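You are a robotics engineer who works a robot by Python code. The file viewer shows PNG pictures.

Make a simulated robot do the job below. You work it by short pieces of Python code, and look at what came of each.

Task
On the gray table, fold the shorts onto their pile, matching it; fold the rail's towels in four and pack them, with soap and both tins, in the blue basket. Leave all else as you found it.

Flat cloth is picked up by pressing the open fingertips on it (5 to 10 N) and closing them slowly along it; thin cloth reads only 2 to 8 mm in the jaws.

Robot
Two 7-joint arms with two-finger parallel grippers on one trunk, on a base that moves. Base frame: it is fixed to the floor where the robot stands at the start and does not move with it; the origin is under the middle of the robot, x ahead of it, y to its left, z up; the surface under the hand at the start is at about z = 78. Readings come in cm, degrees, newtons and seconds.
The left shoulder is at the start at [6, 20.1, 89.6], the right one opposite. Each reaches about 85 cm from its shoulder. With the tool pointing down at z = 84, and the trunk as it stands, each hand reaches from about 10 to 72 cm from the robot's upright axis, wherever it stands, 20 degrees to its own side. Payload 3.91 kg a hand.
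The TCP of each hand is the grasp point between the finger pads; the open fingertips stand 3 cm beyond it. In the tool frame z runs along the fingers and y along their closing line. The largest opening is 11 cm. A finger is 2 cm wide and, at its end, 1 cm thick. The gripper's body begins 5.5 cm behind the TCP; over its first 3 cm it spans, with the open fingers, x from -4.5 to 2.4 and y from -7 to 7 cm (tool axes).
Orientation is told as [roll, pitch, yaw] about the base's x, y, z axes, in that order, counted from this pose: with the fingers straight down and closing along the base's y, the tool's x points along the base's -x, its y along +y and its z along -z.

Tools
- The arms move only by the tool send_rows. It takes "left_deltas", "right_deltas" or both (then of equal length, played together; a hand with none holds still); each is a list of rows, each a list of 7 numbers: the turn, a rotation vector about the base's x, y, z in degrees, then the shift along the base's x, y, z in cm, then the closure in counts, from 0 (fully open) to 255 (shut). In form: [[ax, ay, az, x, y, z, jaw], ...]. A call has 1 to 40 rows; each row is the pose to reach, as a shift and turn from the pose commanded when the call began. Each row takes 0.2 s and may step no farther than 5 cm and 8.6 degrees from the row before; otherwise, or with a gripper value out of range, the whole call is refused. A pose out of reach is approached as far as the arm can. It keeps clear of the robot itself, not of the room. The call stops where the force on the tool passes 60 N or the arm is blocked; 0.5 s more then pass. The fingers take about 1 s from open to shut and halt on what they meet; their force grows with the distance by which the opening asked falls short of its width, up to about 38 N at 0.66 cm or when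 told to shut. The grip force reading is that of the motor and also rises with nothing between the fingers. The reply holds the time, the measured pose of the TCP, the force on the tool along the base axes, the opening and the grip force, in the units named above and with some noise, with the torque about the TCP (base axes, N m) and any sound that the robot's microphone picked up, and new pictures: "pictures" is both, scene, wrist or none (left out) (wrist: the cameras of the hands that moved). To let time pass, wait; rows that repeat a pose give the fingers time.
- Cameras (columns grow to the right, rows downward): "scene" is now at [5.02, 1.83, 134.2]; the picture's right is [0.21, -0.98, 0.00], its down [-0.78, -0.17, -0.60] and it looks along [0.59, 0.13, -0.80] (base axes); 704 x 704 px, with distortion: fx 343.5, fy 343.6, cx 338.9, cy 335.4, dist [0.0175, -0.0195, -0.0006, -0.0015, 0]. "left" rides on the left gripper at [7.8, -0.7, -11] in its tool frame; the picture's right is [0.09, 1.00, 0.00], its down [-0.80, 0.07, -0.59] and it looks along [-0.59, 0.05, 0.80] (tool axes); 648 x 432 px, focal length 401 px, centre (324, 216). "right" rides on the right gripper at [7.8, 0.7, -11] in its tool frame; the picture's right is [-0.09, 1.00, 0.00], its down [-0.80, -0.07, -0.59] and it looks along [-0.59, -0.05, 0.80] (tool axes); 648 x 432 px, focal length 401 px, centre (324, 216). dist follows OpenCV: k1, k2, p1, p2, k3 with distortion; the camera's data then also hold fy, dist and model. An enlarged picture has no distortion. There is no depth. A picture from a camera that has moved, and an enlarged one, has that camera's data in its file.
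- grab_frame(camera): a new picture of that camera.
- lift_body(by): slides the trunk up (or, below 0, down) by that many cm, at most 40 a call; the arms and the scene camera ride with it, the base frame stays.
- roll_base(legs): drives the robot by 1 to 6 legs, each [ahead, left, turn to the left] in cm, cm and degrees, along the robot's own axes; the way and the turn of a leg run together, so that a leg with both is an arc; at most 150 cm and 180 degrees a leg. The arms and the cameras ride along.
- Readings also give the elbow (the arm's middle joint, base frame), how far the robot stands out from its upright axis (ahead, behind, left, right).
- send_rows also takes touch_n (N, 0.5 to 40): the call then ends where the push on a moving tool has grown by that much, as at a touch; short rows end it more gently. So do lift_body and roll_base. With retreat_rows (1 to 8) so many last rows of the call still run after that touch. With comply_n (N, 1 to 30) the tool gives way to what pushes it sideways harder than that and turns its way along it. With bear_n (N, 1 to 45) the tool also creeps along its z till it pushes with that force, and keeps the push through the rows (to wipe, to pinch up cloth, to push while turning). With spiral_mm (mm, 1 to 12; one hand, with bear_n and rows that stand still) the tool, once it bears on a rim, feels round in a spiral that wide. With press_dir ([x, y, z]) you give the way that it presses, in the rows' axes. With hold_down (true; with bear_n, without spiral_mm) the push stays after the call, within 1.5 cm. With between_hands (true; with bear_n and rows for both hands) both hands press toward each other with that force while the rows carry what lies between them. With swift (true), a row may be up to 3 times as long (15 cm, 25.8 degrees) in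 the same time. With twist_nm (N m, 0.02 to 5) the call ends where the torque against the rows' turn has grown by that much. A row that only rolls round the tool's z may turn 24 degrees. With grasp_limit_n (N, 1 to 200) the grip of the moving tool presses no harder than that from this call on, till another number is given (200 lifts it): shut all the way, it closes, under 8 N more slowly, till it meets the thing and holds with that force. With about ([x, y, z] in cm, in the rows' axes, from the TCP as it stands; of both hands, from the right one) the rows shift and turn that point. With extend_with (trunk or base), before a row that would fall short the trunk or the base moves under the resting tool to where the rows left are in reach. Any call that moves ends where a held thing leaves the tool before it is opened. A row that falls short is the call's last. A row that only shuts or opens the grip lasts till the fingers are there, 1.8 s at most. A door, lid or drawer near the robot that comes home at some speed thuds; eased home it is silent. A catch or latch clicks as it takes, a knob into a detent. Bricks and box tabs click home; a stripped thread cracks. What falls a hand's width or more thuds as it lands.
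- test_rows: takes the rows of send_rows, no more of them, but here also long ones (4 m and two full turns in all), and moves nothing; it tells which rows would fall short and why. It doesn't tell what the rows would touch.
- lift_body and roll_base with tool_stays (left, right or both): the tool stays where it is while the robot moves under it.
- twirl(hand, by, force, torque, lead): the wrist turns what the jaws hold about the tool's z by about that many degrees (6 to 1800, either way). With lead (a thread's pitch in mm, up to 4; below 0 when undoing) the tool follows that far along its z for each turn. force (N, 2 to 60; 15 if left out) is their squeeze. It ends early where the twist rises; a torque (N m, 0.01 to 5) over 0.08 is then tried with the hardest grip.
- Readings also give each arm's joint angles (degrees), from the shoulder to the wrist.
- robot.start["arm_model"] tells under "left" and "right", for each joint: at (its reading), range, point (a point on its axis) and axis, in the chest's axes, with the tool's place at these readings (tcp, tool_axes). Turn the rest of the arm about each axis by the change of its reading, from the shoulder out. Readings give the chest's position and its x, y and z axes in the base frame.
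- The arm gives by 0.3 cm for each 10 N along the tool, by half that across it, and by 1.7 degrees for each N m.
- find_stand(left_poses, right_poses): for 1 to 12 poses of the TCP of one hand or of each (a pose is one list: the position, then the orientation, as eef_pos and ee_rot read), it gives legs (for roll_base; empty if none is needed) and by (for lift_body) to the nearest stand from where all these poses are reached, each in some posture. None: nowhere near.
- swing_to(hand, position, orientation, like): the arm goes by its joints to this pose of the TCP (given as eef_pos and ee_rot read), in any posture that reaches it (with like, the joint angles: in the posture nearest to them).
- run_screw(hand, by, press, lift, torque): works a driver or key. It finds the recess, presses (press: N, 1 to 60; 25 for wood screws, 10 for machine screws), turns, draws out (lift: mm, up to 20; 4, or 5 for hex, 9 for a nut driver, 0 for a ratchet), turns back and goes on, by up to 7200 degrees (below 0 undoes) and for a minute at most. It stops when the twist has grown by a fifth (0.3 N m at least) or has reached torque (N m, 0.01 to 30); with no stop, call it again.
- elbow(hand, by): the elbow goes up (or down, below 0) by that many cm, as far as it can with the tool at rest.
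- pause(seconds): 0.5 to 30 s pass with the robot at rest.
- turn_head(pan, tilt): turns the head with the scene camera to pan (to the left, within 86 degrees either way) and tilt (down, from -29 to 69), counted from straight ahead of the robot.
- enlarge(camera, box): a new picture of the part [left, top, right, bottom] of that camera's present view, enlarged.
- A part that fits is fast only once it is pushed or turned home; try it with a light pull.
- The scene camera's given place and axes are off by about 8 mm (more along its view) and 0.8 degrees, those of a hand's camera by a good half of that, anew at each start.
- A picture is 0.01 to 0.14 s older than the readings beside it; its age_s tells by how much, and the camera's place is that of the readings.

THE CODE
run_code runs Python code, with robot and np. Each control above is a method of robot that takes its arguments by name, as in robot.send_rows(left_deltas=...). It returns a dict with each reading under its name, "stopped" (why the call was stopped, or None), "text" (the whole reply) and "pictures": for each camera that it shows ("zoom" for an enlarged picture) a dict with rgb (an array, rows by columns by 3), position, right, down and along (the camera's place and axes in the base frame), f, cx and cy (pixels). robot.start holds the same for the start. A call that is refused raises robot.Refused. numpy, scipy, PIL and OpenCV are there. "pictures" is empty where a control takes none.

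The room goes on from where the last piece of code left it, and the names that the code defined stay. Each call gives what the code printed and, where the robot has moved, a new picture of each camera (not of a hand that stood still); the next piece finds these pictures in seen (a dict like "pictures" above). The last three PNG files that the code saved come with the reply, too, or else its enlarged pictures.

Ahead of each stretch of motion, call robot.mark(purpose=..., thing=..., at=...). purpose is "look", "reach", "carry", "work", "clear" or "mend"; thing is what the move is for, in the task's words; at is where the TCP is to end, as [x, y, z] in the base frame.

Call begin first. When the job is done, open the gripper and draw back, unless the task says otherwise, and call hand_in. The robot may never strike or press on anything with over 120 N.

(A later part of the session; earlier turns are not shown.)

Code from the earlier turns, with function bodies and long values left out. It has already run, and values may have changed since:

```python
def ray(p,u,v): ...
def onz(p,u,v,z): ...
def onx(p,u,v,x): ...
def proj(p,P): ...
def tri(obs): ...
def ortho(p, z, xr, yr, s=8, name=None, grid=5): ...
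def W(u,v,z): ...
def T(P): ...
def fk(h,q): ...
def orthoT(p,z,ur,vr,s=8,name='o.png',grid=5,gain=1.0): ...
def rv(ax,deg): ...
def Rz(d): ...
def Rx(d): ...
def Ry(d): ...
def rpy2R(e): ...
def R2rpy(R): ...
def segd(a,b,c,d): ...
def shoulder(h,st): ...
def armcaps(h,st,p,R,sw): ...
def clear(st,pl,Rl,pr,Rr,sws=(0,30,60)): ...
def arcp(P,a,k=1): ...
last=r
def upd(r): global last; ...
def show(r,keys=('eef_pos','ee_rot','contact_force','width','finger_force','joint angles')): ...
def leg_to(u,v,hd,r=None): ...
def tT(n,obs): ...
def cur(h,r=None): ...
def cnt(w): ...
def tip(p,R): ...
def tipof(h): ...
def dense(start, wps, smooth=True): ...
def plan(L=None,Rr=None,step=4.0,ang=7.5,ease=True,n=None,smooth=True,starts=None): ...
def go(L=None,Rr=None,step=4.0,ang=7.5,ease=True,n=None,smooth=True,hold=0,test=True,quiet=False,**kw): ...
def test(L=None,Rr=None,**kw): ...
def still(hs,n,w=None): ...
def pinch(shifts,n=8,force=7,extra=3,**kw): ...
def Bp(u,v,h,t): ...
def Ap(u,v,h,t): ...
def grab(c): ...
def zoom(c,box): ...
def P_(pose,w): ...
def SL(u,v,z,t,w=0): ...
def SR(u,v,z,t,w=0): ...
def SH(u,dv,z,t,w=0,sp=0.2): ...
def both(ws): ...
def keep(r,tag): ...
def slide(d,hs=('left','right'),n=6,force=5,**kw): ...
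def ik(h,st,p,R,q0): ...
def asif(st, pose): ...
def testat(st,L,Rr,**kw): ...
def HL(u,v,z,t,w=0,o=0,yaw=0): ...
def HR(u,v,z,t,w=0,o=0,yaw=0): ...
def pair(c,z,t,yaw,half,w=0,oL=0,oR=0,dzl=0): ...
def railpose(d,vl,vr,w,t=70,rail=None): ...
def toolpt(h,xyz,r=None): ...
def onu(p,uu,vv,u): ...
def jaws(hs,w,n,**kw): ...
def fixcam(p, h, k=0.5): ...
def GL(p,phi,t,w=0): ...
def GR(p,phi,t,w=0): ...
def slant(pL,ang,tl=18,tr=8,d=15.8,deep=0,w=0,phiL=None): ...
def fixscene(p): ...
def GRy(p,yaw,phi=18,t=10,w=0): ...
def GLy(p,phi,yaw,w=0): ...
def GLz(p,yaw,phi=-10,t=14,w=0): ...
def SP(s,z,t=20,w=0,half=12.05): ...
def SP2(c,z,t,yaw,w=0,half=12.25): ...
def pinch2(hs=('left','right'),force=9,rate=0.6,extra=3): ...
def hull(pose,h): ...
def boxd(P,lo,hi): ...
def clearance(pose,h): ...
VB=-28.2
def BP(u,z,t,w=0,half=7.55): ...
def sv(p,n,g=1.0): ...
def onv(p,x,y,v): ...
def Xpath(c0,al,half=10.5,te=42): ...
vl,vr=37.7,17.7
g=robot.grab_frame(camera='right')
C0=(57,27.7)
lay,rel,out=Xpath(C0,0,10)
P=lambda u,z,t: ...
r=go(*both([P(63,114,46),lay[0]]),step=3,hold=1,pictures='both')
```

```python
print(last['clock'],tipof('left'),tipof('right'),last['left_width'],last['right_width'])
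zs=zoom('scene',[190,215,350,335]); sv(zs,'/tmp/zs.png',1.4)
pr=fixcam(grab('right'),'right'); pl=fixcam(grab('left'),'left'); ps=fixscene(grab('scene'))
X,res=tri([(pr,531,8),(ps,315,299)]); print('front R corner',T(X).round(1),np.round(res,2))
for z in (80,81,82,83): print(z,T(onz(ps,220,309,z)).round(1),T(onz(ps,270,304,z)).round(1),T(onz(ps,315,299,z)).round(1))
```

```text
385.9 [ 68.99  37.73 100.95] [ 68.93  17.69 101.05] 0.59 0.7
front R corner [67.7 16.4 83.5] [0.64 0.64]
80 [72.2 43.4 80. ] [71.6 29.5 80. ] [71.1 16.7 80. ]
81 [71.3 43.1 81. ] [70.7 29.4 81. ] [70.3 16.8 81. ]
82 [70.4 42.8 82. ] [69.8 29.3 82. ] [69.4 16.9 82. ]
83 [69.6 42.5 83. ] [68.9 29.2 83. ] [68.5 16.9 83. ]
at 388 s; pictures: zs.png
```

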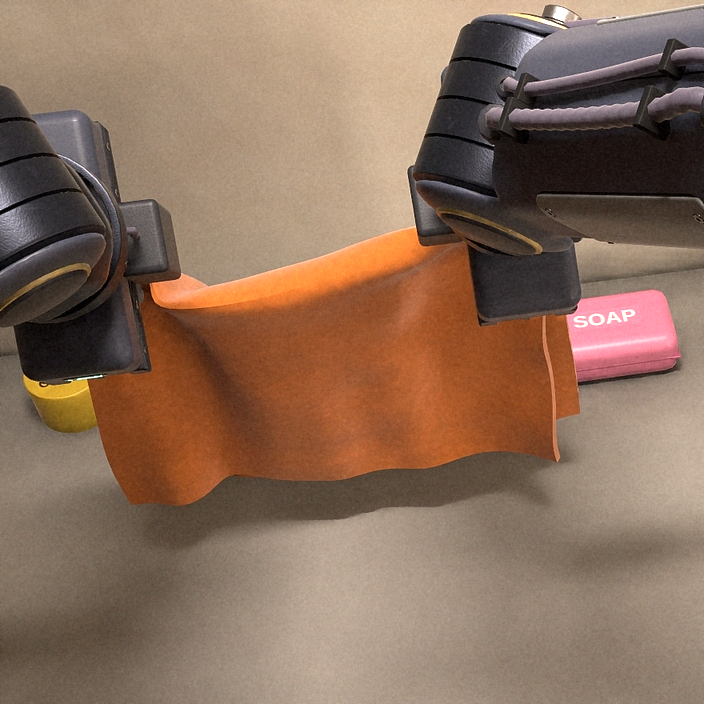

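```python
robot.mark(purpose='work',thing='orange towel',at=list(map(float,W(49.5,27.7,79.5))))
r=go(*both([P(68,97.2,42),P(63.5,94.6,42),P(58,90,42),P(53,84.3,42),P(49.3,79.5,42)]),step=2,pictures='both'); keep(r,'orange laid')
```

```text
t 392.4 stopped: None base [-3.33, 23.77, 9.0] -> T [ 0.6  23.99] -0.4 chest z 110.23 out [50.0, 29.0, 46.0, 29.0]
  left T [47.22 37.73 81.75] rpyT [ 42.2  -0.1 -90. ] F [-2.1 -1.   2.3] w 0.59 g 37.5 q [27.2, 68.7, 31.5, 124.4, -153.1, 64.2, 31.1]
  right T [47.25 17.69 81.75] rpyT [-41.7   0.1  90.1] F [ 0.2 -0.5  0. ] w 0.7 g 4.4 q [-73.8, 100.7, -59.4, 119.1, -24.0, -36.1, 2.7]
  NOTE: ["left joints allow a turn about the tool's z of: [0.0, -190.0]", "right joints allow a turn about the tool's z of: [360.0, 0.0]"]
at 392 s; pictures: scene, right, left
```

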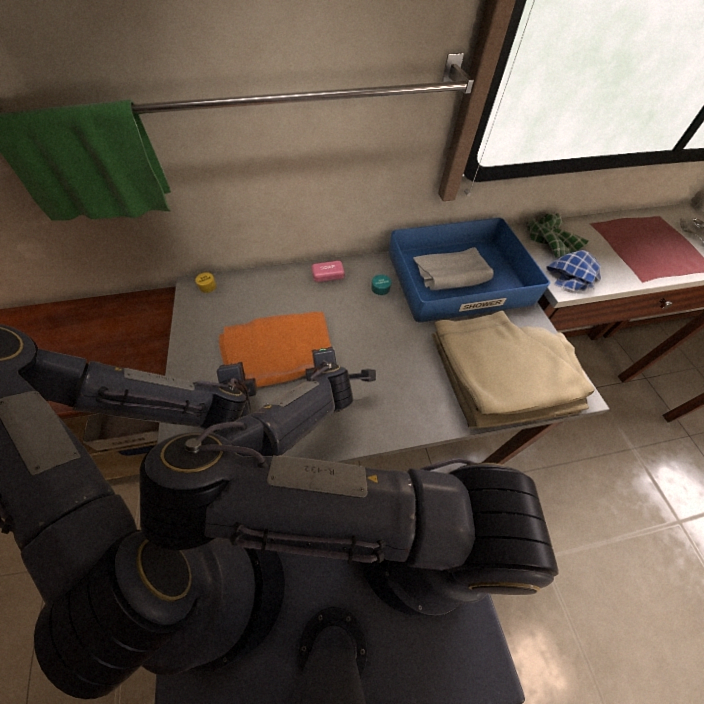

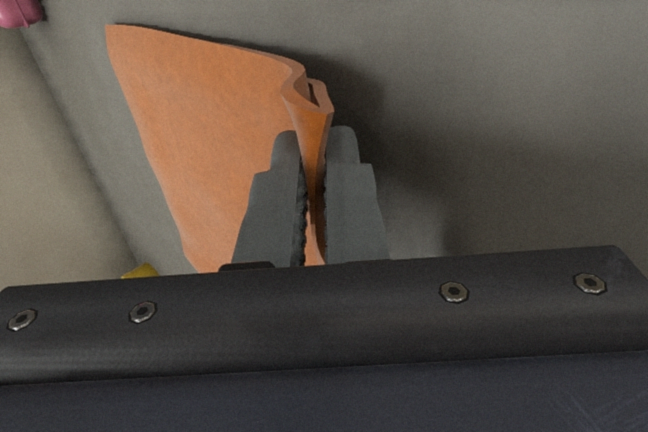

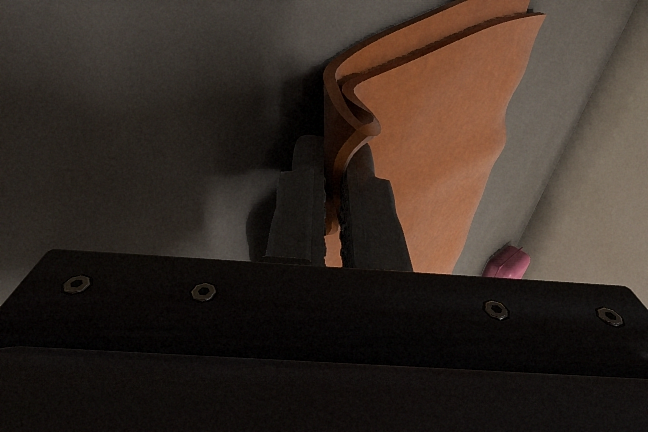

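```python
Pw=lambda u,z,t,w: pair((u,27.7),z,t,0,10,w)
rel=[Pw(49.8,80.1,39,2.6)]
out=[Pw(47.5,80.0,30,2.6),Pw(45.0,80.2,20,2.6),Pw(46,87,8,3.5)]
test(*both(rel+out),step=2.5,ang=6)
robot.mark(purpose='clear',thing='orange towel',at=list(map(float,W(46,27.7,90))))
r=go(*both(rel),n=3,ease=False,hold=1,quiet=True,pictures='none'); print(r['stopped'],r['left_width'],r['right_width'])
r=go(*both(out),step=2.5,ang=6,pictures='both'); keep(r,'orange rel')
```

```text
9 rows: every row is in reach
None 2.55 2.6
t 396.7 stopped: None base [-3.33, 23.77, 9.0] -> T [ 0.6  23.99] -0.4 chest z 110.33 out [50.0, 29.0, 45.0, 29.0]
  left T [45.67 37.72 89.92] rpyT [  7.9   0.4 -90.2] F [-0.2 -0.5  0.2] w 3.44 g 0.0 q [22.1, 49.6, 41.2, 111.8, -75.9, 53.4, -22.2]
  right T [45.65 17.71 90.03] rpyT [-8.   0.3 89.9] F [ 0.7 -0.6  0.1] w 3.4 g 0.0 q [-14.2, 46.9, 7.8, 107.0, -50.7, 36.5, -28.0]
  NOTE: ["left joints allow a turn about the tool's z of: [150.0, -310.0]", "right joints allow a turn about the tool's z of: [290.0, -160.0]"]
at 397 s; pictures: scene, right, left
```

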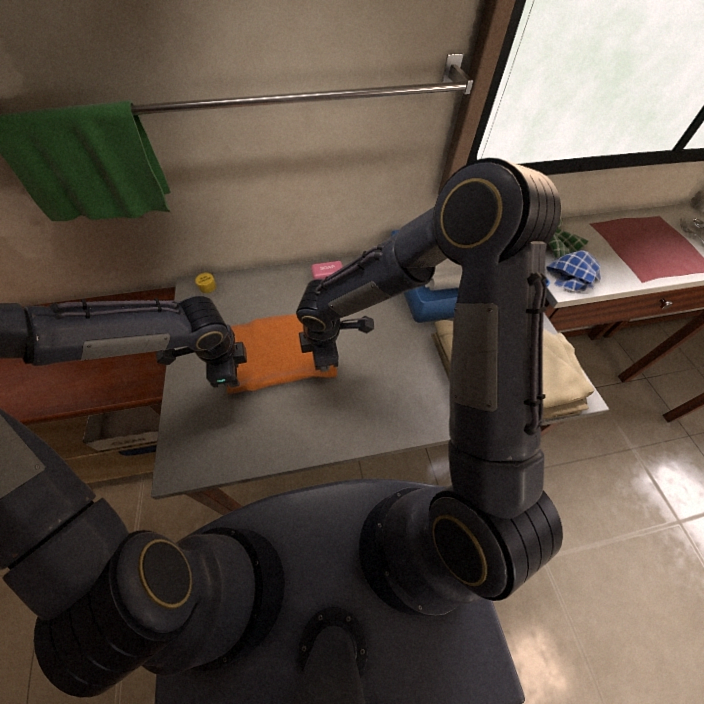

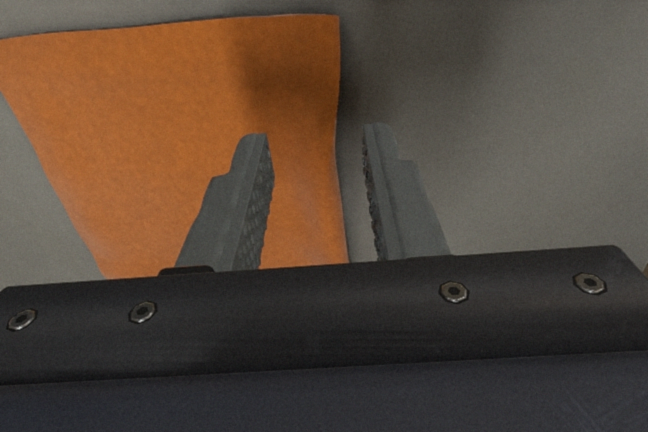

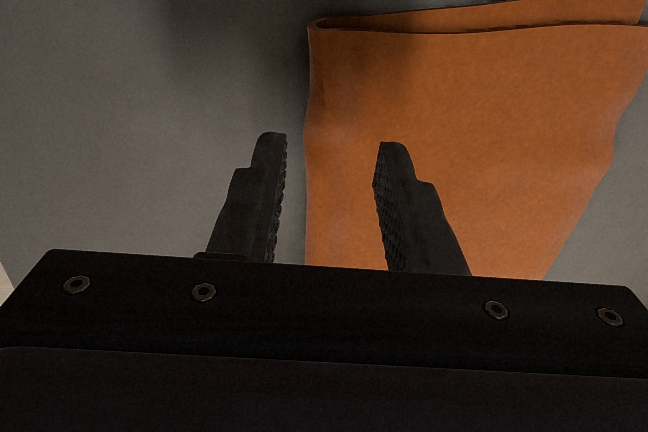

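```python
pl=fixcam(r['pictures']['left'],'left');pr=fixcam(r['pictures']['right'],'right')
orthoT(pl,78.6,(40,75),(8,48),s=14,name='/tmp/ol.png',gain=1.6)
orthoT(pr,78.6,(40,75),(8,48),s=14,name='/tmp/or.png',gain=1.3)
zs=zoom('scene',[205,290,355,410]); orthoT(fixscene(zs),78.6,(40,75),(8,48),s=14,name='/tmp/os.png',gain=1.3)
print('L near',T(onz(pl,309,22,79)).round(1),'L far top',T(onz(pl,647,25,78.6)).round(1),'R near',T(onz(pr,339,15,79)).round(1),'R far',T(onz(pr,0,39,78.6)).round(1))
```

```text
L near [45.8 41.2 79. ] L far top [65.3 42.  78.6] R near [45.8 14.5 79. ] R far [66.  14.7 78.6]
at 397 s; pictures: ol.png, or.png, os.png
```

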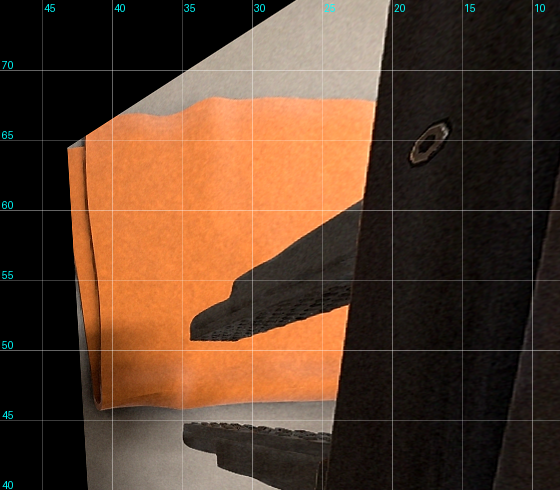

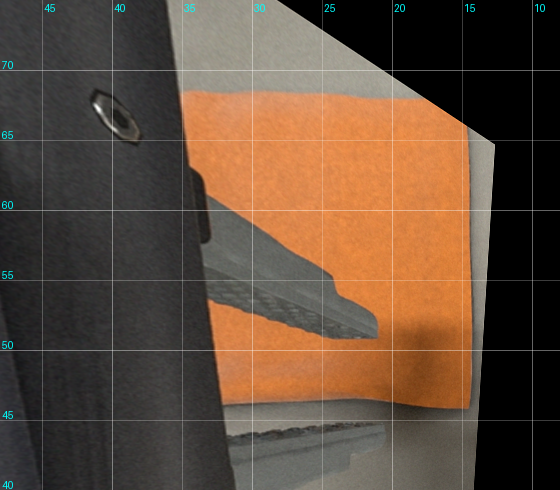

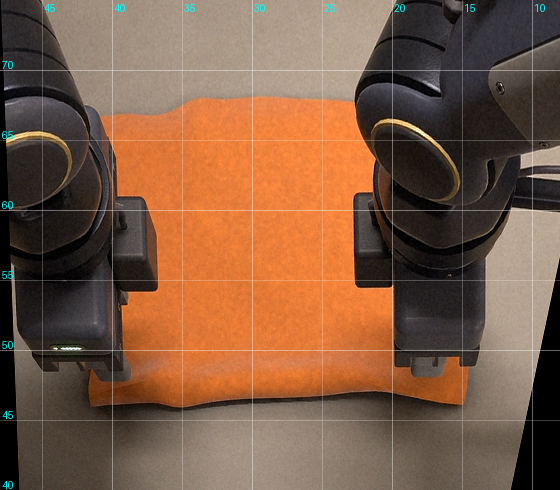

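```python
cY=(56.6,28.3); yawY=92; hY=7.4
wp=[pair((51,28),90,3,45,9,7,5,0),pair(cY,85,0,yawY,hY,9.5,10,0),pair(cY,79.6,0,yawY,hY,9.5,10,0)]
robot.mark(purpose='reach',thing='orange towel',at=list(map(float,W(cY[0],cY[1],81.6))))
r=go(*both(wp),pictures='none')
r=upd(robot.send_rows(**still(('left','right'),6),bear_n=9,press_dir=[0,0,-1],pictures='both')); show(r); keep(r,'orange pressed')
```

```text
t 400.8 stopped: None base [-3.33, 23.77, 9.0] -> T [ 0.6  23.99] -0.4 chest z 110.3 out [74.0, 29.0, 32.0, 29.0]
  left T [48.61 28.05 82.57] rpyT [ -0.1 -10.1   2. ] F [-0.3 -0.7  0.2] w 9.44 g 0.0 q [-0.7, 63.3, 22.9, 99.6, -78.2, 43.1, 81.7]
  right T [64.   28.54 82.55] rpyT [   0.    -0.4 -178.3] F [ 0.1 -0.5  0.4] w 9.54 g 0.0 q [-13.3, 91.7, 28.7, 29.3, -50.7, 73.9, -146.8]
  NOTE: ["left joints allow a turn about the tool's z of: [250.0, -200.0]", "right joints allow a turn about the tool's z of: [330.0, -20.0]"]
t 402.2 stopped: None base [-3.33, 23.77, 9.1] -> T [ 0.6  23.99] -0.3 chest z 110.32 out [74.0, 29.0, 32.0, 29.0]
  left T [48.69 28.09 81.79] rpyT [  0.  -10.3   1.9] F [0.2 1.5 8.6] w 9.44 g 0.1 q [-0.9, 64.4, 22.1, 99.0, -79.1, 42.4, 82.2]
  right T [64.01 28.61 81.74] rpyT [   0.    -0.4 -178.3] F [-1.4 -0.7  8.3] w 9.54 g 0.2 q [-13.4, 93.1, 28.6, 27.8, -50.7, 73.5, -147.3]
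  NOTE: ["left joints allow a turn about the tool's z of: [250.0, -200.0]", "right joints allow a turn about the tool's z of: [330.0, -20.0]"]
at 402 s; pictures: scene, right, left
```

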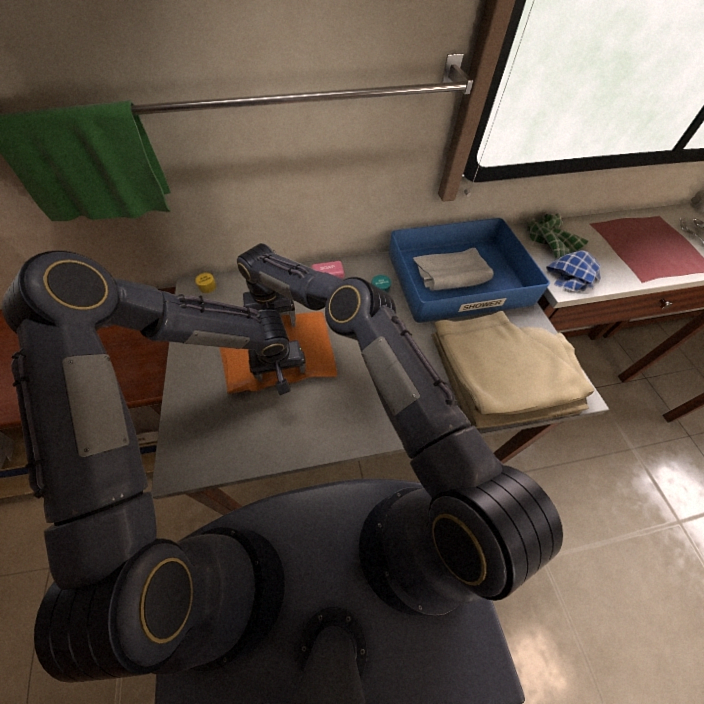

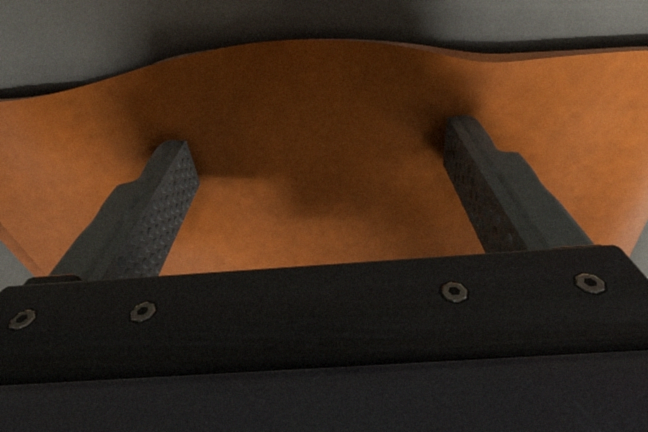

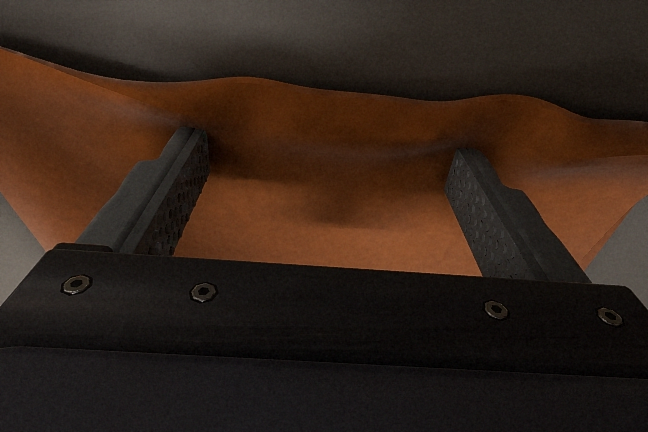

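```python
robot.mark(purpose='work',thing='orange towel',at=list(map(float,W(cY[0],cY[1],81.7))))
r=pinch2(); keep(r,'orange pinched')
```

```text
t 409.7 stopped: None base [-3.33, 23.77, 9.0] -> T [ 0.6  23.99] -0.4 chest z 110.31 out [74.0, 29.0, 32.0, 29.0]
  left T [48.73 28.1  81.79] rpyT [  0.1 -10.4   2. ] F [-0.2  1.2 10.2] w 1.22 g 34.3 q [-1.2, 64.3, 21.7, 98.9, -79.0, 42.3, 82.4]
  right T [63.92 28.75 81.8 ] rpyT [   0.    -0.2 -178.2] F [-0.7  1.2  7.8] w 1.01 g 35.1 q [-13.5, 92.8, 28.3, 28.4, -50.5, 73.2, -147.1]
  NOTE: ["left joints allow a turn about the tool's z of: [250.0, -200.0]", "right joints allow a turn about the tool's z of: [330.0, -20.0]"]
at 410 s; pictures: scene, right, left
```

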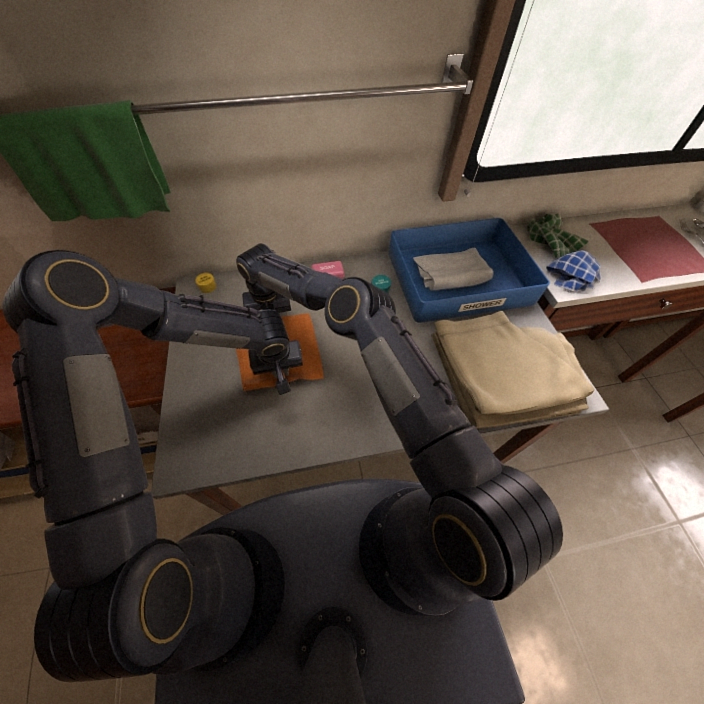

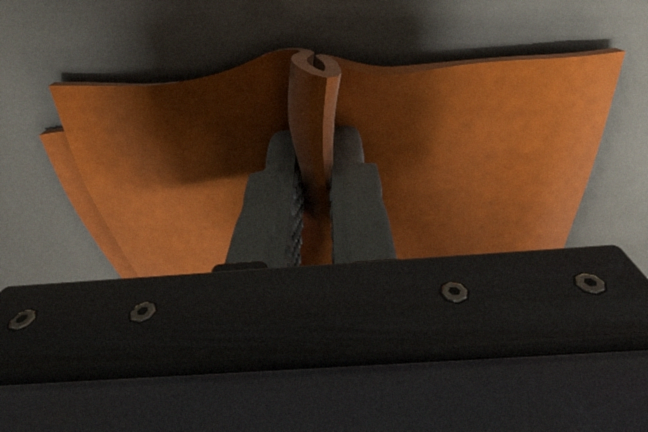

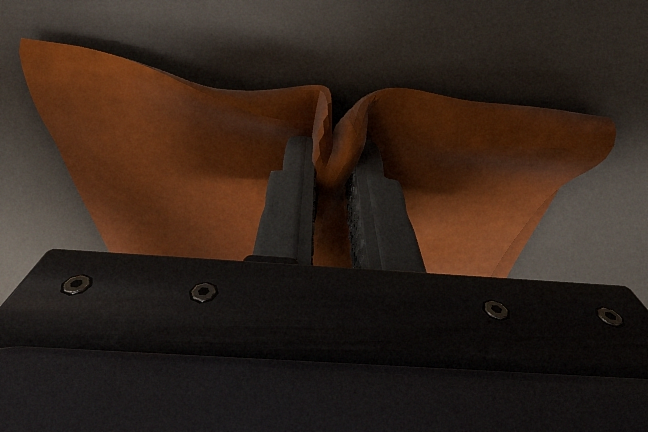

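```python
robot.mark(purpose='carry',thing='orange towel',at=list(map(float,W(cY[0],cY[1],94))))
r=go(*both([pair(cY,91,0,yawY,hY,0,10,0)]),step=2.5,pictures='both'); keep(r,'orange lift')
```

```text
t 411.5 stopped: None base [-3.33, 23.77, 9.0] -> T [ 0.6  23.99] -0.4 chest z 110.27 out [74.0, 29.0, 35.0, 29.0]
  left T [48.67 28.03 93.69] rpyT [-0.1 -9.9  2. ] F [ 2.1 -0.2 -0.1] w 1.22 g 33.0 q [-0.4, 50.0, 31.5, 100.5, -63.5, 53.7, 70.8]
  right T [64.02 28.39 93.61] rpyT [   0.1   -0.4 -178.1] F [-2.  -0.6  0.5] w 1.01 g 35.1 q [-16.1, 81.1, 29.2, 31.5, -47.6, 82.8, -146.7]
  NOTE: ["left joints allow a turn about the tool's z of: [250.0, -190.0]", "right joints allow a turn about the tool's z of: [330.0, -20.0]"]
at 412 s; pictures: scene, right, left
```

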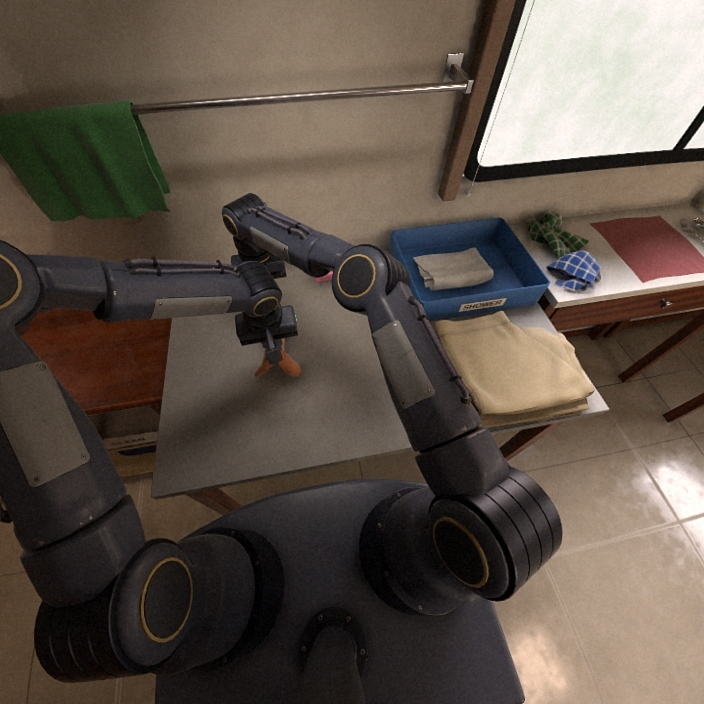

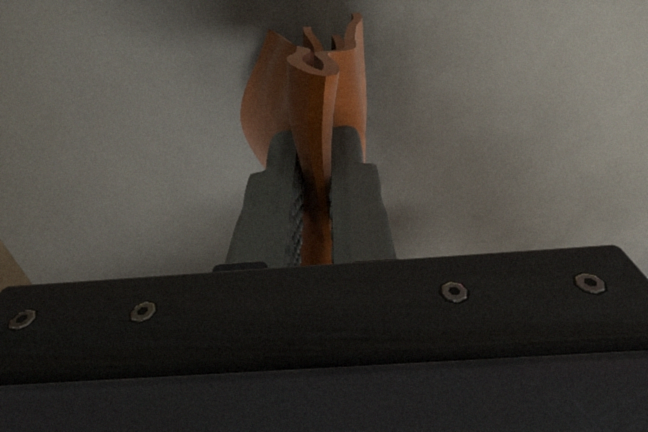

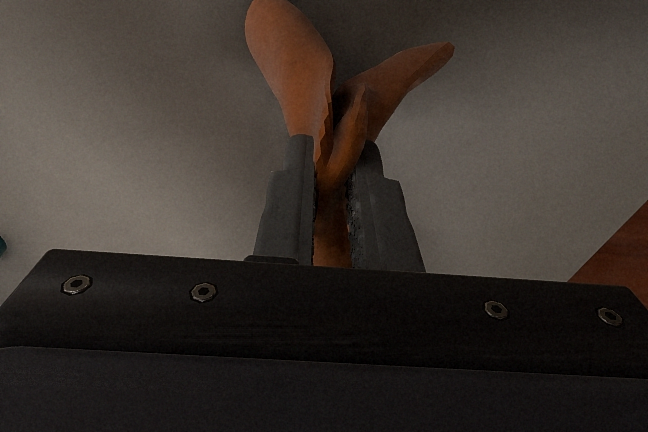

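```python
robot.mark(purpose='carry',thing='orange towel',at=list(map(float,W(62,VB,103))))
r=go(*both([pair((57.5,26),97,10,50,hY,0,7,1),pair((63,19),101,34,0,hY,0,3,2)]),pictures='none')
assert not r['stopped'] and min(r['left_width'],r['right_width'])>0.85
r=upd(robot.roll_base(legs=[leg_to(0.3,-23.3,0)])); show(r); keep(r,'orange at basket')
```

```text
t 416.9 stopped: None base [-3.33, 23.77, 9.0] -> T [ 0.6  23.99] -0.4 chest z 110.25 out [64.0, 29.0, 36.0, 33.0]
  left T [ 61.28  26.41 103.41] rpyT [ 33.8  -2.5 -91.6] F [-2.  -2.9  0.6] w 1.12 g 30.7 q [2.1, 50.9, 41.0, 87.1, -83.6, 54.0, -19.6]
  right T [ 61.33  11.5  103.47] rpyT [-34.2  -1.3  91.4] F [ 0.4  1.4 -0.6] w 0.87 g 29.4 q [-9.7, 36.9, 5.5, 92.8, -56.4, 30.5, -39.5]
  NOTE: ["left joints allow a turn about the tool's z of: [150.0, -190.0]", "right joints allow a turn about the tool's z of: [300.0, -140.0]"]
t 420.1 stopped: None base [4.0, -22.6, 9.4] -> T [  0.26 -22.95] 0.0 chest z 110.25 out [64.0, 29.0, 36.0, 33.0]
  left T [ 60.99 -19.91 103.42] rpyT [ 33.9  -2.6 -91. ] F [-1.6 -3.2  0.6] w 1.12 g 30.4 q [2.2, 50.8, 41.0, 87.2, -83.5, 54.0, -19.6]
  right T [ 61.14 -34.83 103.51] rpyT [-34.1  -1.2  91.9] F [ 0.6  1.5 -0.3] w 0.87 g 29.6 q [-9.8, 36.9, 5.5, 92.7, -56.4, 30.7, -39.5]
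at 421 s; pictures: scene, right, left
```

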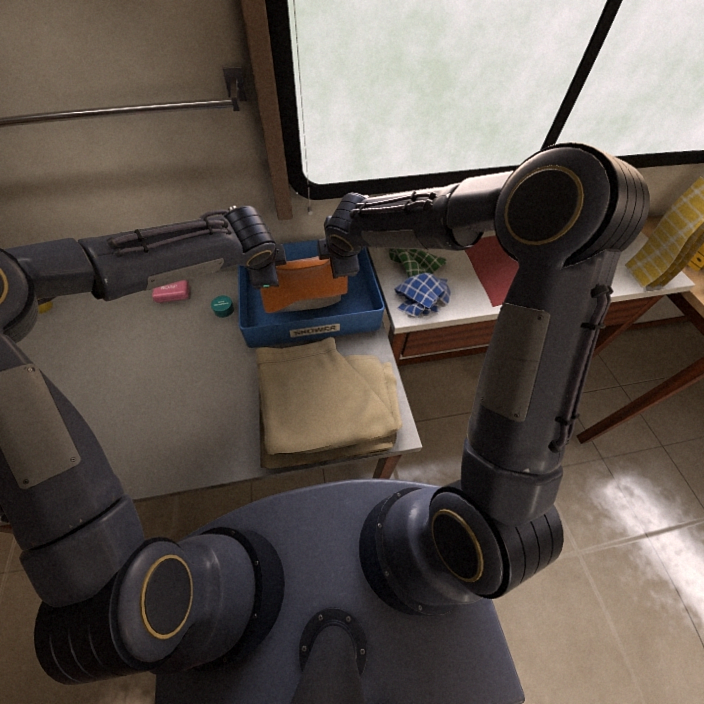

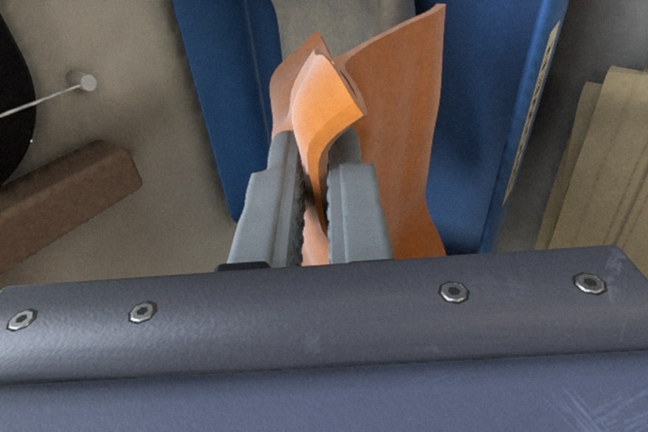

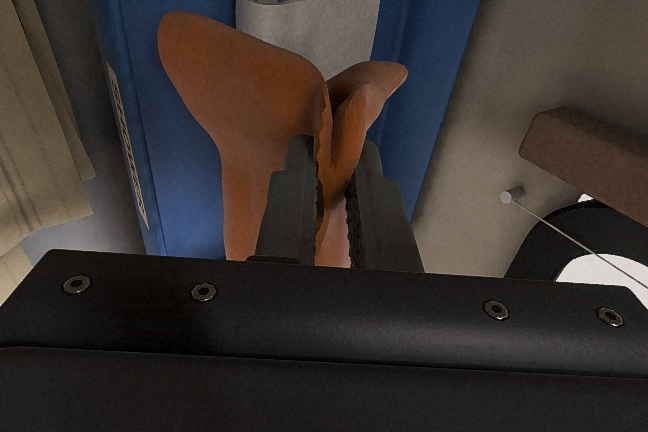

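```python
zs=zoom('scene',[245,235,365,335]); sv(zs,'/tmp/zs.png',1.4)
zr=zoom('right',[230,0,480,200]); sv(zr,'/tmp/zr.png',1.3)
pl=fixcam(r['pictures']['left'],'left');pr=fixcam(r['pictures']['right'],'right');ps=fixscene(r['pictures']['scene'])
print(tipof('left'),tipof('right'))
for a in ([(pl,165,15),(ps,266,311)],[(pr,444,5),(ps,347,293)]):
    X,res=tri(a);print(T(X).round(1),np.round(res,2))
print('L up',[onv(pl,405,68,v).round(1) for v in (-16.5,-17,-18)],'R up',[onv(pr,318,33,v).round(1) for v in (-37,-37.7,-38.5)])
```

```text
Traceback (most recent call last):
  File "code133", line 3, in <module>
    pl=fixcam(r['pictures']['left'],'left');pr=fixcam(r['pictures']['right'],'right');ps=fixscene(r['pictures']['scene'])
              ~~~~~~~~~~~~~^^^^^^^^
KeyError: 'left'
at 421 s; pictures: zs.png, zr.png
```

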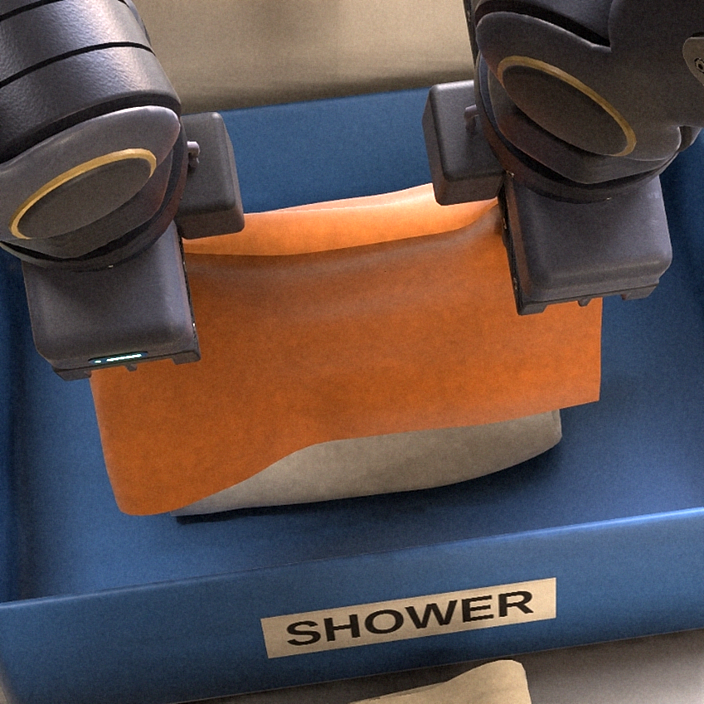

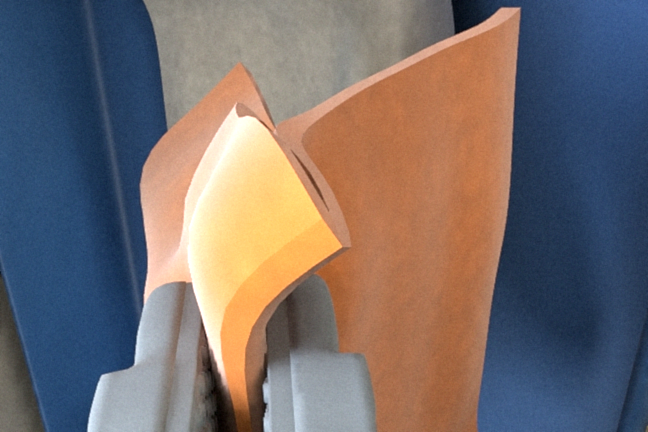

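```python
pl=fixcam(grab('left'),'left');pr=fixcam(grab('right'),'right');ps=fixscene(zs)
print(tipof('left'),tipof('right'))
for a in ([(pl,165,15),(ps,130,514)],[(pr,444,5),(ps,599,401)]):
    X,res=tri(a);print(T(X).round(1),np.round(res,2))
print('L up',[onv(pl,405,68,v).round(1) for v in (-16.5,-17,-18)],'R up',[onv(pr,318,33,v).round(1) for v in (-37,-37.7,-38.5)])
for z in (91,92,93): print(T(onz(ps,320,443,z)).round(1),T(onz(ps,480,420,z)).round(1))
```

```text
[ 62.66 -20.05 100.93] [ 62.82 -34.73 101.03]
[ 59.7 -17.3  90.1] [0.08 0.08]
[ 62.3 -37.4  90. ] [0.27 0.27]
L up [array([ 64.8, -16.5, 101.7]), array([ 66. , -17. , 100.6]), array([ 68.2, -18. ,  98.5])] R up [array([ 66.9, -37. ,  94.6]), array([ 65.4, -37.7,  96.7]), array([ 63.7, -38.5,  99.1])]
[ 61.4 -25.3  91. ] [ 61.5 -32.   91. ]
[ 60.5 -25.3  92. ] [ 60.6 -31.9  92. ]
[ 59.6 -25.3  93. ] [ 59.7 -31.8  93. ]
at 421 s; pictures: none, as the robot has not moved
```

```python
VB=-27.3
B=lambda u,z,t,w=0: BP(u,z,t,w,7.35)
p1=[B(74,98,43),B(82.5,93.5,52),B(84.6,91.0,54)]
p2=[B(84.0,88.9,52),B(80,88.2,45),B(76,87.6,38),B(73,87.0,34)]
for p in p1+p2: print(clearance(p[0],'left'),clearance(p[1],'right')['frame'])
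robot.mark(purpose='carry',thing='orange towel',at=list(map(float,W(73,VB,87))))
r=go(*both(p1),step=3,pictures='none',quiet=True); print(r['stopped'],r['left_width'],r['right_width'])
assert not r['stopped']
r=go(*both(p2),step=1.6,hold=1,pictures='both'); keep(r,'orange drag')
zl=zoom('left',[170,0,500,220]); zr=zoom('right',[150,0,480,220])
sv(zl,'/tmp/zl.png',1.8); sv(zr,'/tmp/zr.png',1.6)
```

```text
{'near': 13.1, 'far': 26.2, 'left': 14.1, 'right': 26.9, 'frame': 11.1, 'low': 99.3} 12.5
{'near': 12.7, 'far': 16.9, 'left': 9.1, 'right': 24.2, 'frame': 4.3, 'low': 93.1} 7.2
{'near': 11.9, 'far': 13.6, 'left': 7.4, 'right': 23.1, 'frame': 2.6, 'low': 90.3} 6.4
{'near': 10.6, 'far': 12.9, 'left': 6.7, 'right': 22.6, 'frame': 2.8, 'low': 88.5} 6.5
{'near': 8.8, 'far': 14.9, 'left': 6.9, 'right': 22.7, 'frame': 5.4, 'low': 89.2} 8.0
{'near': 6.6, 'far': 16.2, 'left': 7.2, 'right': 22.7, 'frame': 8.1, 'low': 89.9} 10.0
{'near': 4.5, 'far': 17.4, 'left': 7.3, 'right': 22.7, 'frame': 10.3, 'low': 90.0} 11.8
None 1.12 0.8
t 427.4 stopped: None base [3.99, -22.59, 9.4] -> T [  0.25 -22.94] 0.0 chest z 110.15 out [74.0, 29.0, 32.0, 30.0]
  left T [ 71.32 -19.82  89.44] rpyT [ 34.7  -2.3 -91.9] F [-2.  -3.3  0.9] w 1.08 g 29.3 q [1.7, 74.2, 33.9, 62.5, -90.4, 43.5, -28.2]
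  right T [ 71.31 -34.72  89.45] rpyT [-34.9  -1.4  91.1] F [ 0.5  1.5 -0.2] w 0.8 g 26.8 q [-5.1, 63.7, 2.2, 68.9, -59.7, 23.1, -40.3]
  NOTE: ["left joints allow a turn about the tool's z of: [140.0, -200.0]", "right joints allow a turn about the tool's z of: [290.0, -130.0]"]
at 428 s; pictures: scene, right, left, zl.png, zr.png
```

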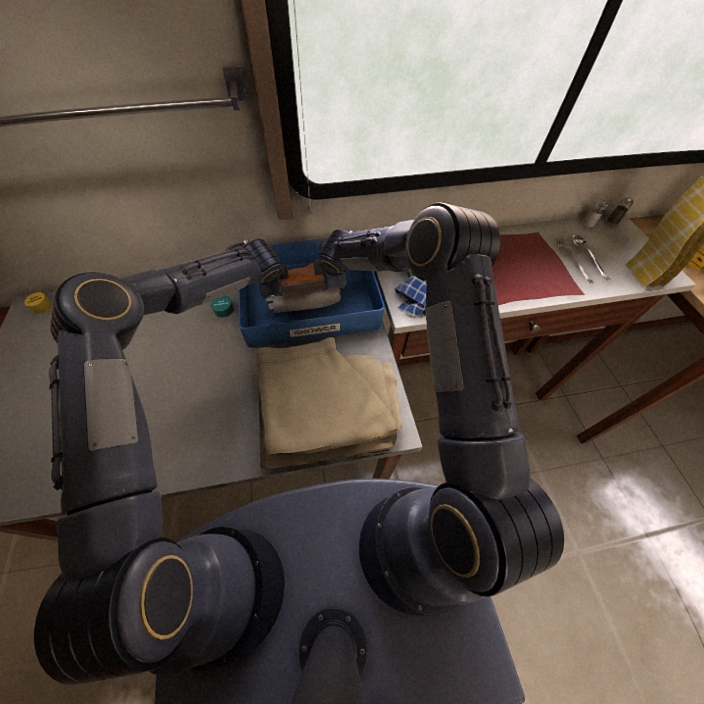

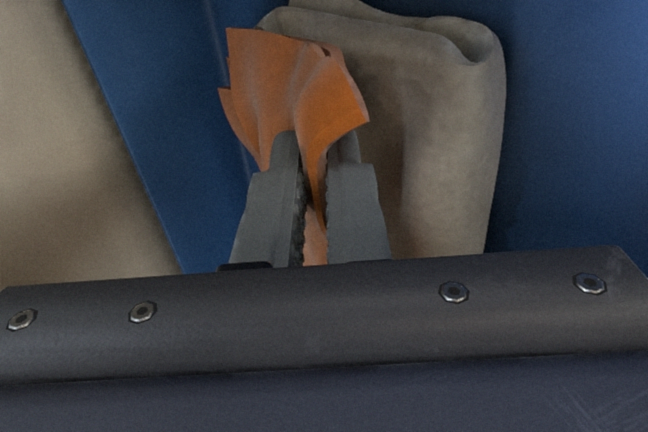

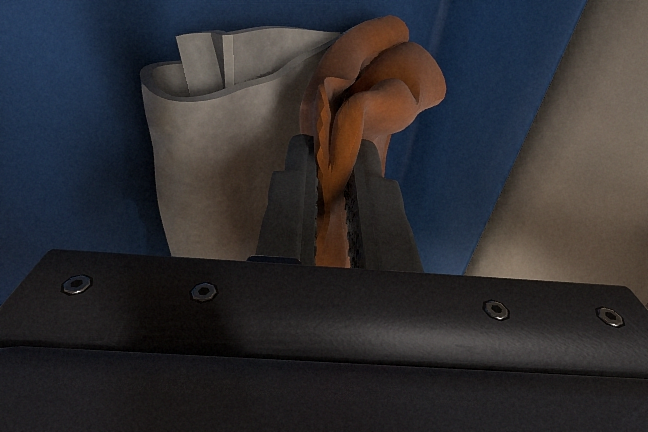

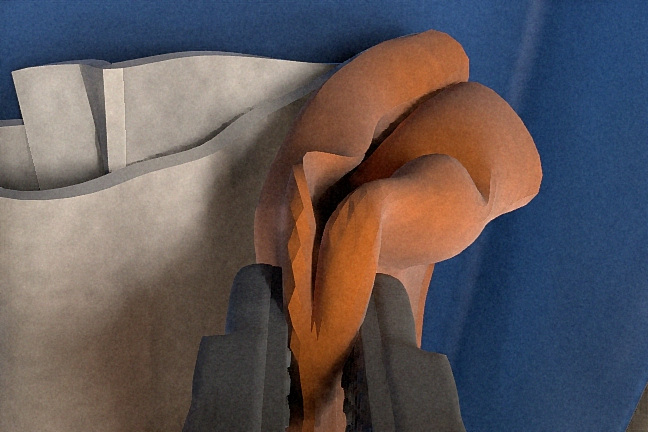

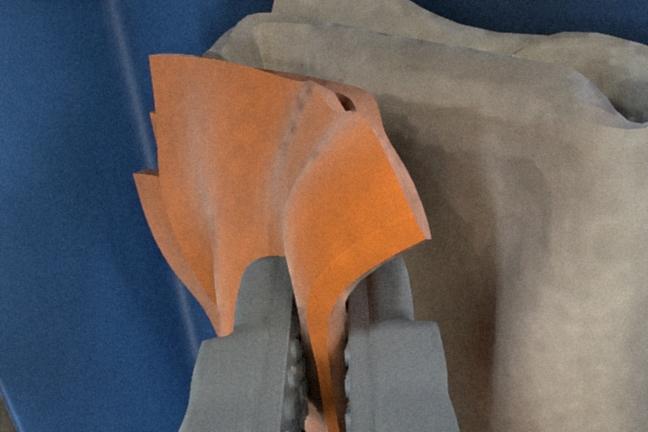

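```python
robot.mark(purpose='carry',thing='orange towel',at=list(map(float,W(72.2,VB,84.2))))
r=go(*both([B(72.4,85.5,34),B(72.3,84.0,35)]),step=1.2,hold=1,pictures='wrist'); keep(r,'orange down')
sv(r['pictures']['left'],'/tmp/dl.png',1.8); sv(r['pictures']['right'],'/tmp/dr.png',1.5)
```

```text
t 428.9 stopped: None base [3.99, -22.59, 9.4] -> T [  0.25 -22.94] 0.0 chest z 110.19 out [73.0, 29.0, 32.0, 29.0]
  left T [ 70.49 -19.78  86.49] rpyT [ 35.   -2.6 -91.8] F [-2.2 -3.3  1.2] w 1.08 g 29.2 q [2.8, 76.3, 32.7, 64.6, -95.7, 41.2, -22.7]
  right T [ 70.64 -34.73  86.53] rpyT [-34.6  -1.9  91.1] F [-0.1  1.9 -0.1] w 0.8 g 26.7 q [-5.7, 66.2, -1.0, 69.8, -61.2, 19.0, -36.6]
  NOTE: ["left joints allow a turn about the tool's z of: [140.0, -200.0]", "right joints allow a turn about the tool's z of: [300.0, -140.0]"]
at 429 s; pictures: scene, right, left, dl.png, dr.png
```

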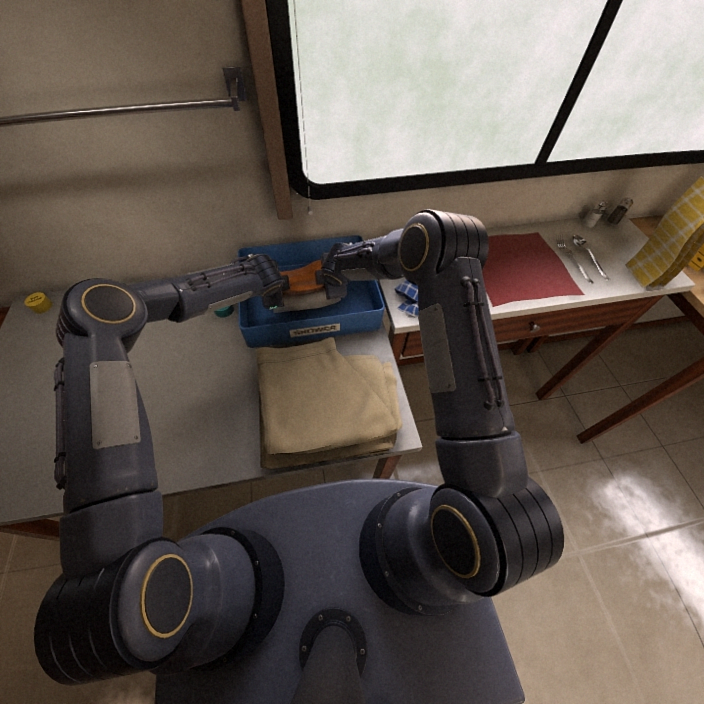

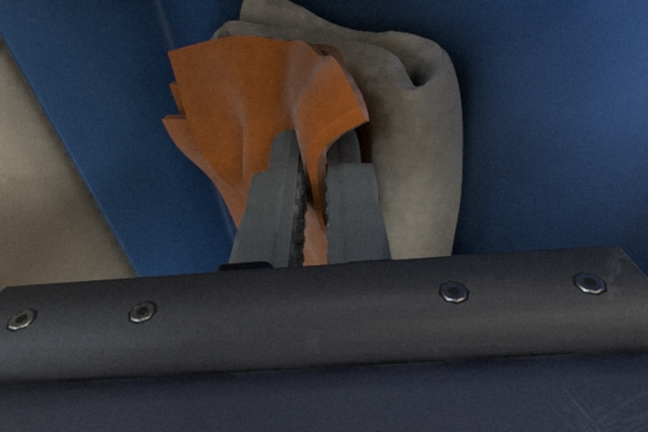

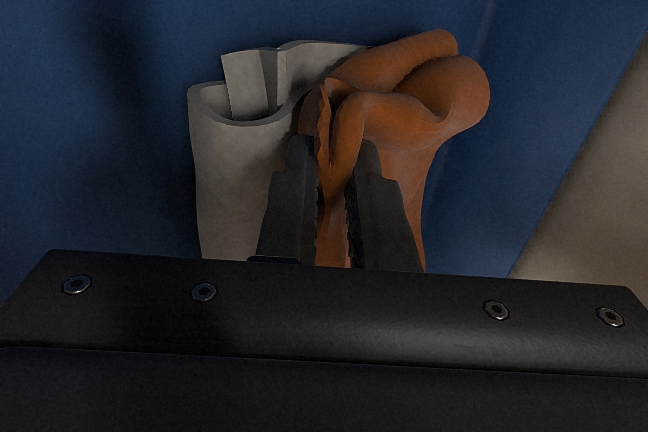

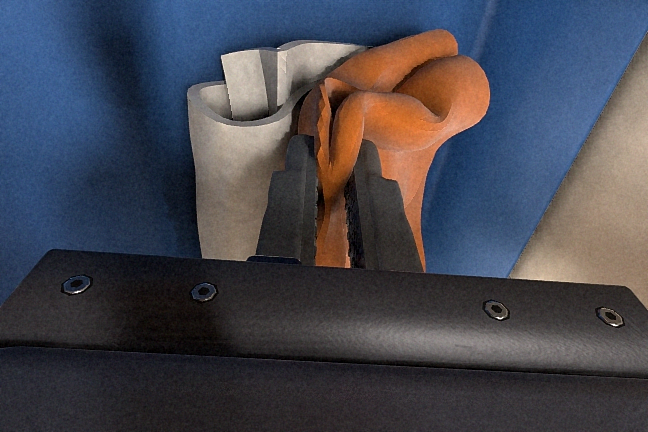

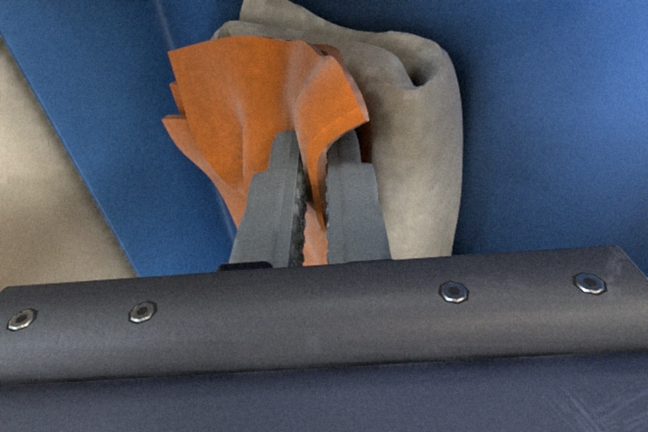

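```python
pl=fixcam(r['pictures']['left'],'left');pr=fixcam(r['pictures']['right'],'right')
for n,p,(x,y) in [('L low',pl,(452,35)),('L up',pl,(488,90)),('R top',pr,(168,52)),('R 2',pr,(171,84)),('R 3',pr,(163,118)),('white fold L',pl,(189,92)),('white fold R',pr,(462,110))]:
    print(n,[T(onz(p,x,y,z)).round(1) for z in (79.5,80.5,82)])
zs=zoom('scene',[255,235,355,325]); sv(zs,'/tmp/zs.png',1.4)
```

```text
L low [array([ 83.4, -17.6,  79.5]), array([ 82.1, -17.2,  80.5]), array([ 80.2, -16.6,  82. ])]
L up [array([ 88.9, -21.7,  79.5]), array([ 87.2, -21. ,  80.5]), array([ 84.7, -20. ,  82. ])]
R top [array([ 86.6, -35.4,  79.5]), array([ 85.2, -35.9,  80.5]), array([ 83. , -36.6,  82. ])]
R 2 [array([ 87.4, -33.3,  79.5]), array([ 85.9, -33.9,  80.5]), array([ 83.6, -34.8,  82. ])]
R 3 [array([ 89.8, -30.3,  79.5]), array([ 88.2, -31.1,  80.5]), array([ 85.6, -32.3,  82. ])]
white fold L [array([ 68.3, -18.3,  79.5]), array([ 68. , -17.9,  80.5]), array([ 67.6, -17.2,  82. ])]
white fold R [array([ 68.2, -35.1,  79.5]), array([ 67.9, -35.6,  80.5]), array([ 67.5, -36.3,  82. ])]
at 429 s; pictures: zs.png
```

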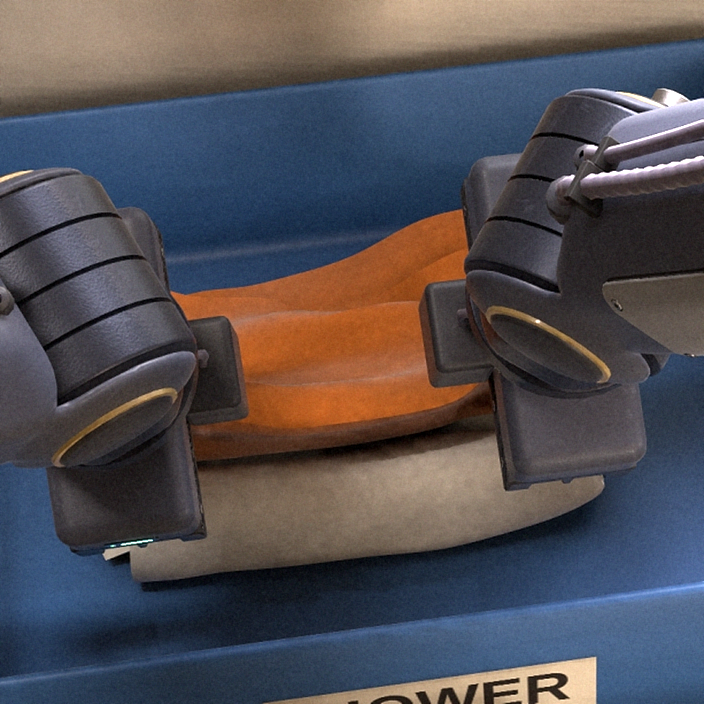

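```python
o=[B(70.7,84.6,33),B(70.7,85.1,33,3),B(68.8,85.8,27,3),B(66.8,87.2,22,3),B(65.5,91,20,3),B(64,97,22,3)]
print([clearance(p[0],'left')['near'] for p in o])
robot.mark(purpose='carry',thing='orange towel',at=list(map(float,W(70.7,VB,84.6))))
r=go(*both(o[:1]),n=3,ease=False,quiet=True,pictures='none')
robot.mark(purpose='clear',thing='orange towel',at=list(map(float,W(64,VB,97))))
r=go(*both(o[1:2]),n=3,ease=False,hold=1,quiet=True,pictures='none')
r=go(*both(o[2:]),step=2.2,pictures='both'); keep(r,'orange released')
zs=zoom('scene',[250,240,370,335]); sv(zs,'/tmp/zs.png',1.4)
```

```text
[1.3, 1.7, 3.3, 5.8, 10.0, 16.0]
t 433.4 stopped: None base [3.99, -22.59, 9.4] -> T [  0.25 -22.94] 0.0 chest z 110.19 out [66.0, 29.0, 36.0, 35.0]
  left T [ 62.89 -19.85  99.83] rpyT [ 22.   -2.5 -90.9] F [-1.  -0.7  0.2] w 3.0 g 0.0 q [3.2, 59.9, 44.3, 73.9, -74.1, 62.3, -34.0]
  right T [ 62.85 -34.74  99.78] rpyT [-22.   -1.8  91. ] F [ 0.  -0.5  0. ] w 2.98 g 0.1 q [-2.1, 46.5, 15.7, 79.8, -48.1, 45.2, -51.3]
  NOTE: ["left joints allow a turn about the tool's z of: [140.0, -270.0]", "right joints allow a turn about the tool's z of: [290.0, -130.0]"]
at 433 s; pictures: scene, right, left, zs.png
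```

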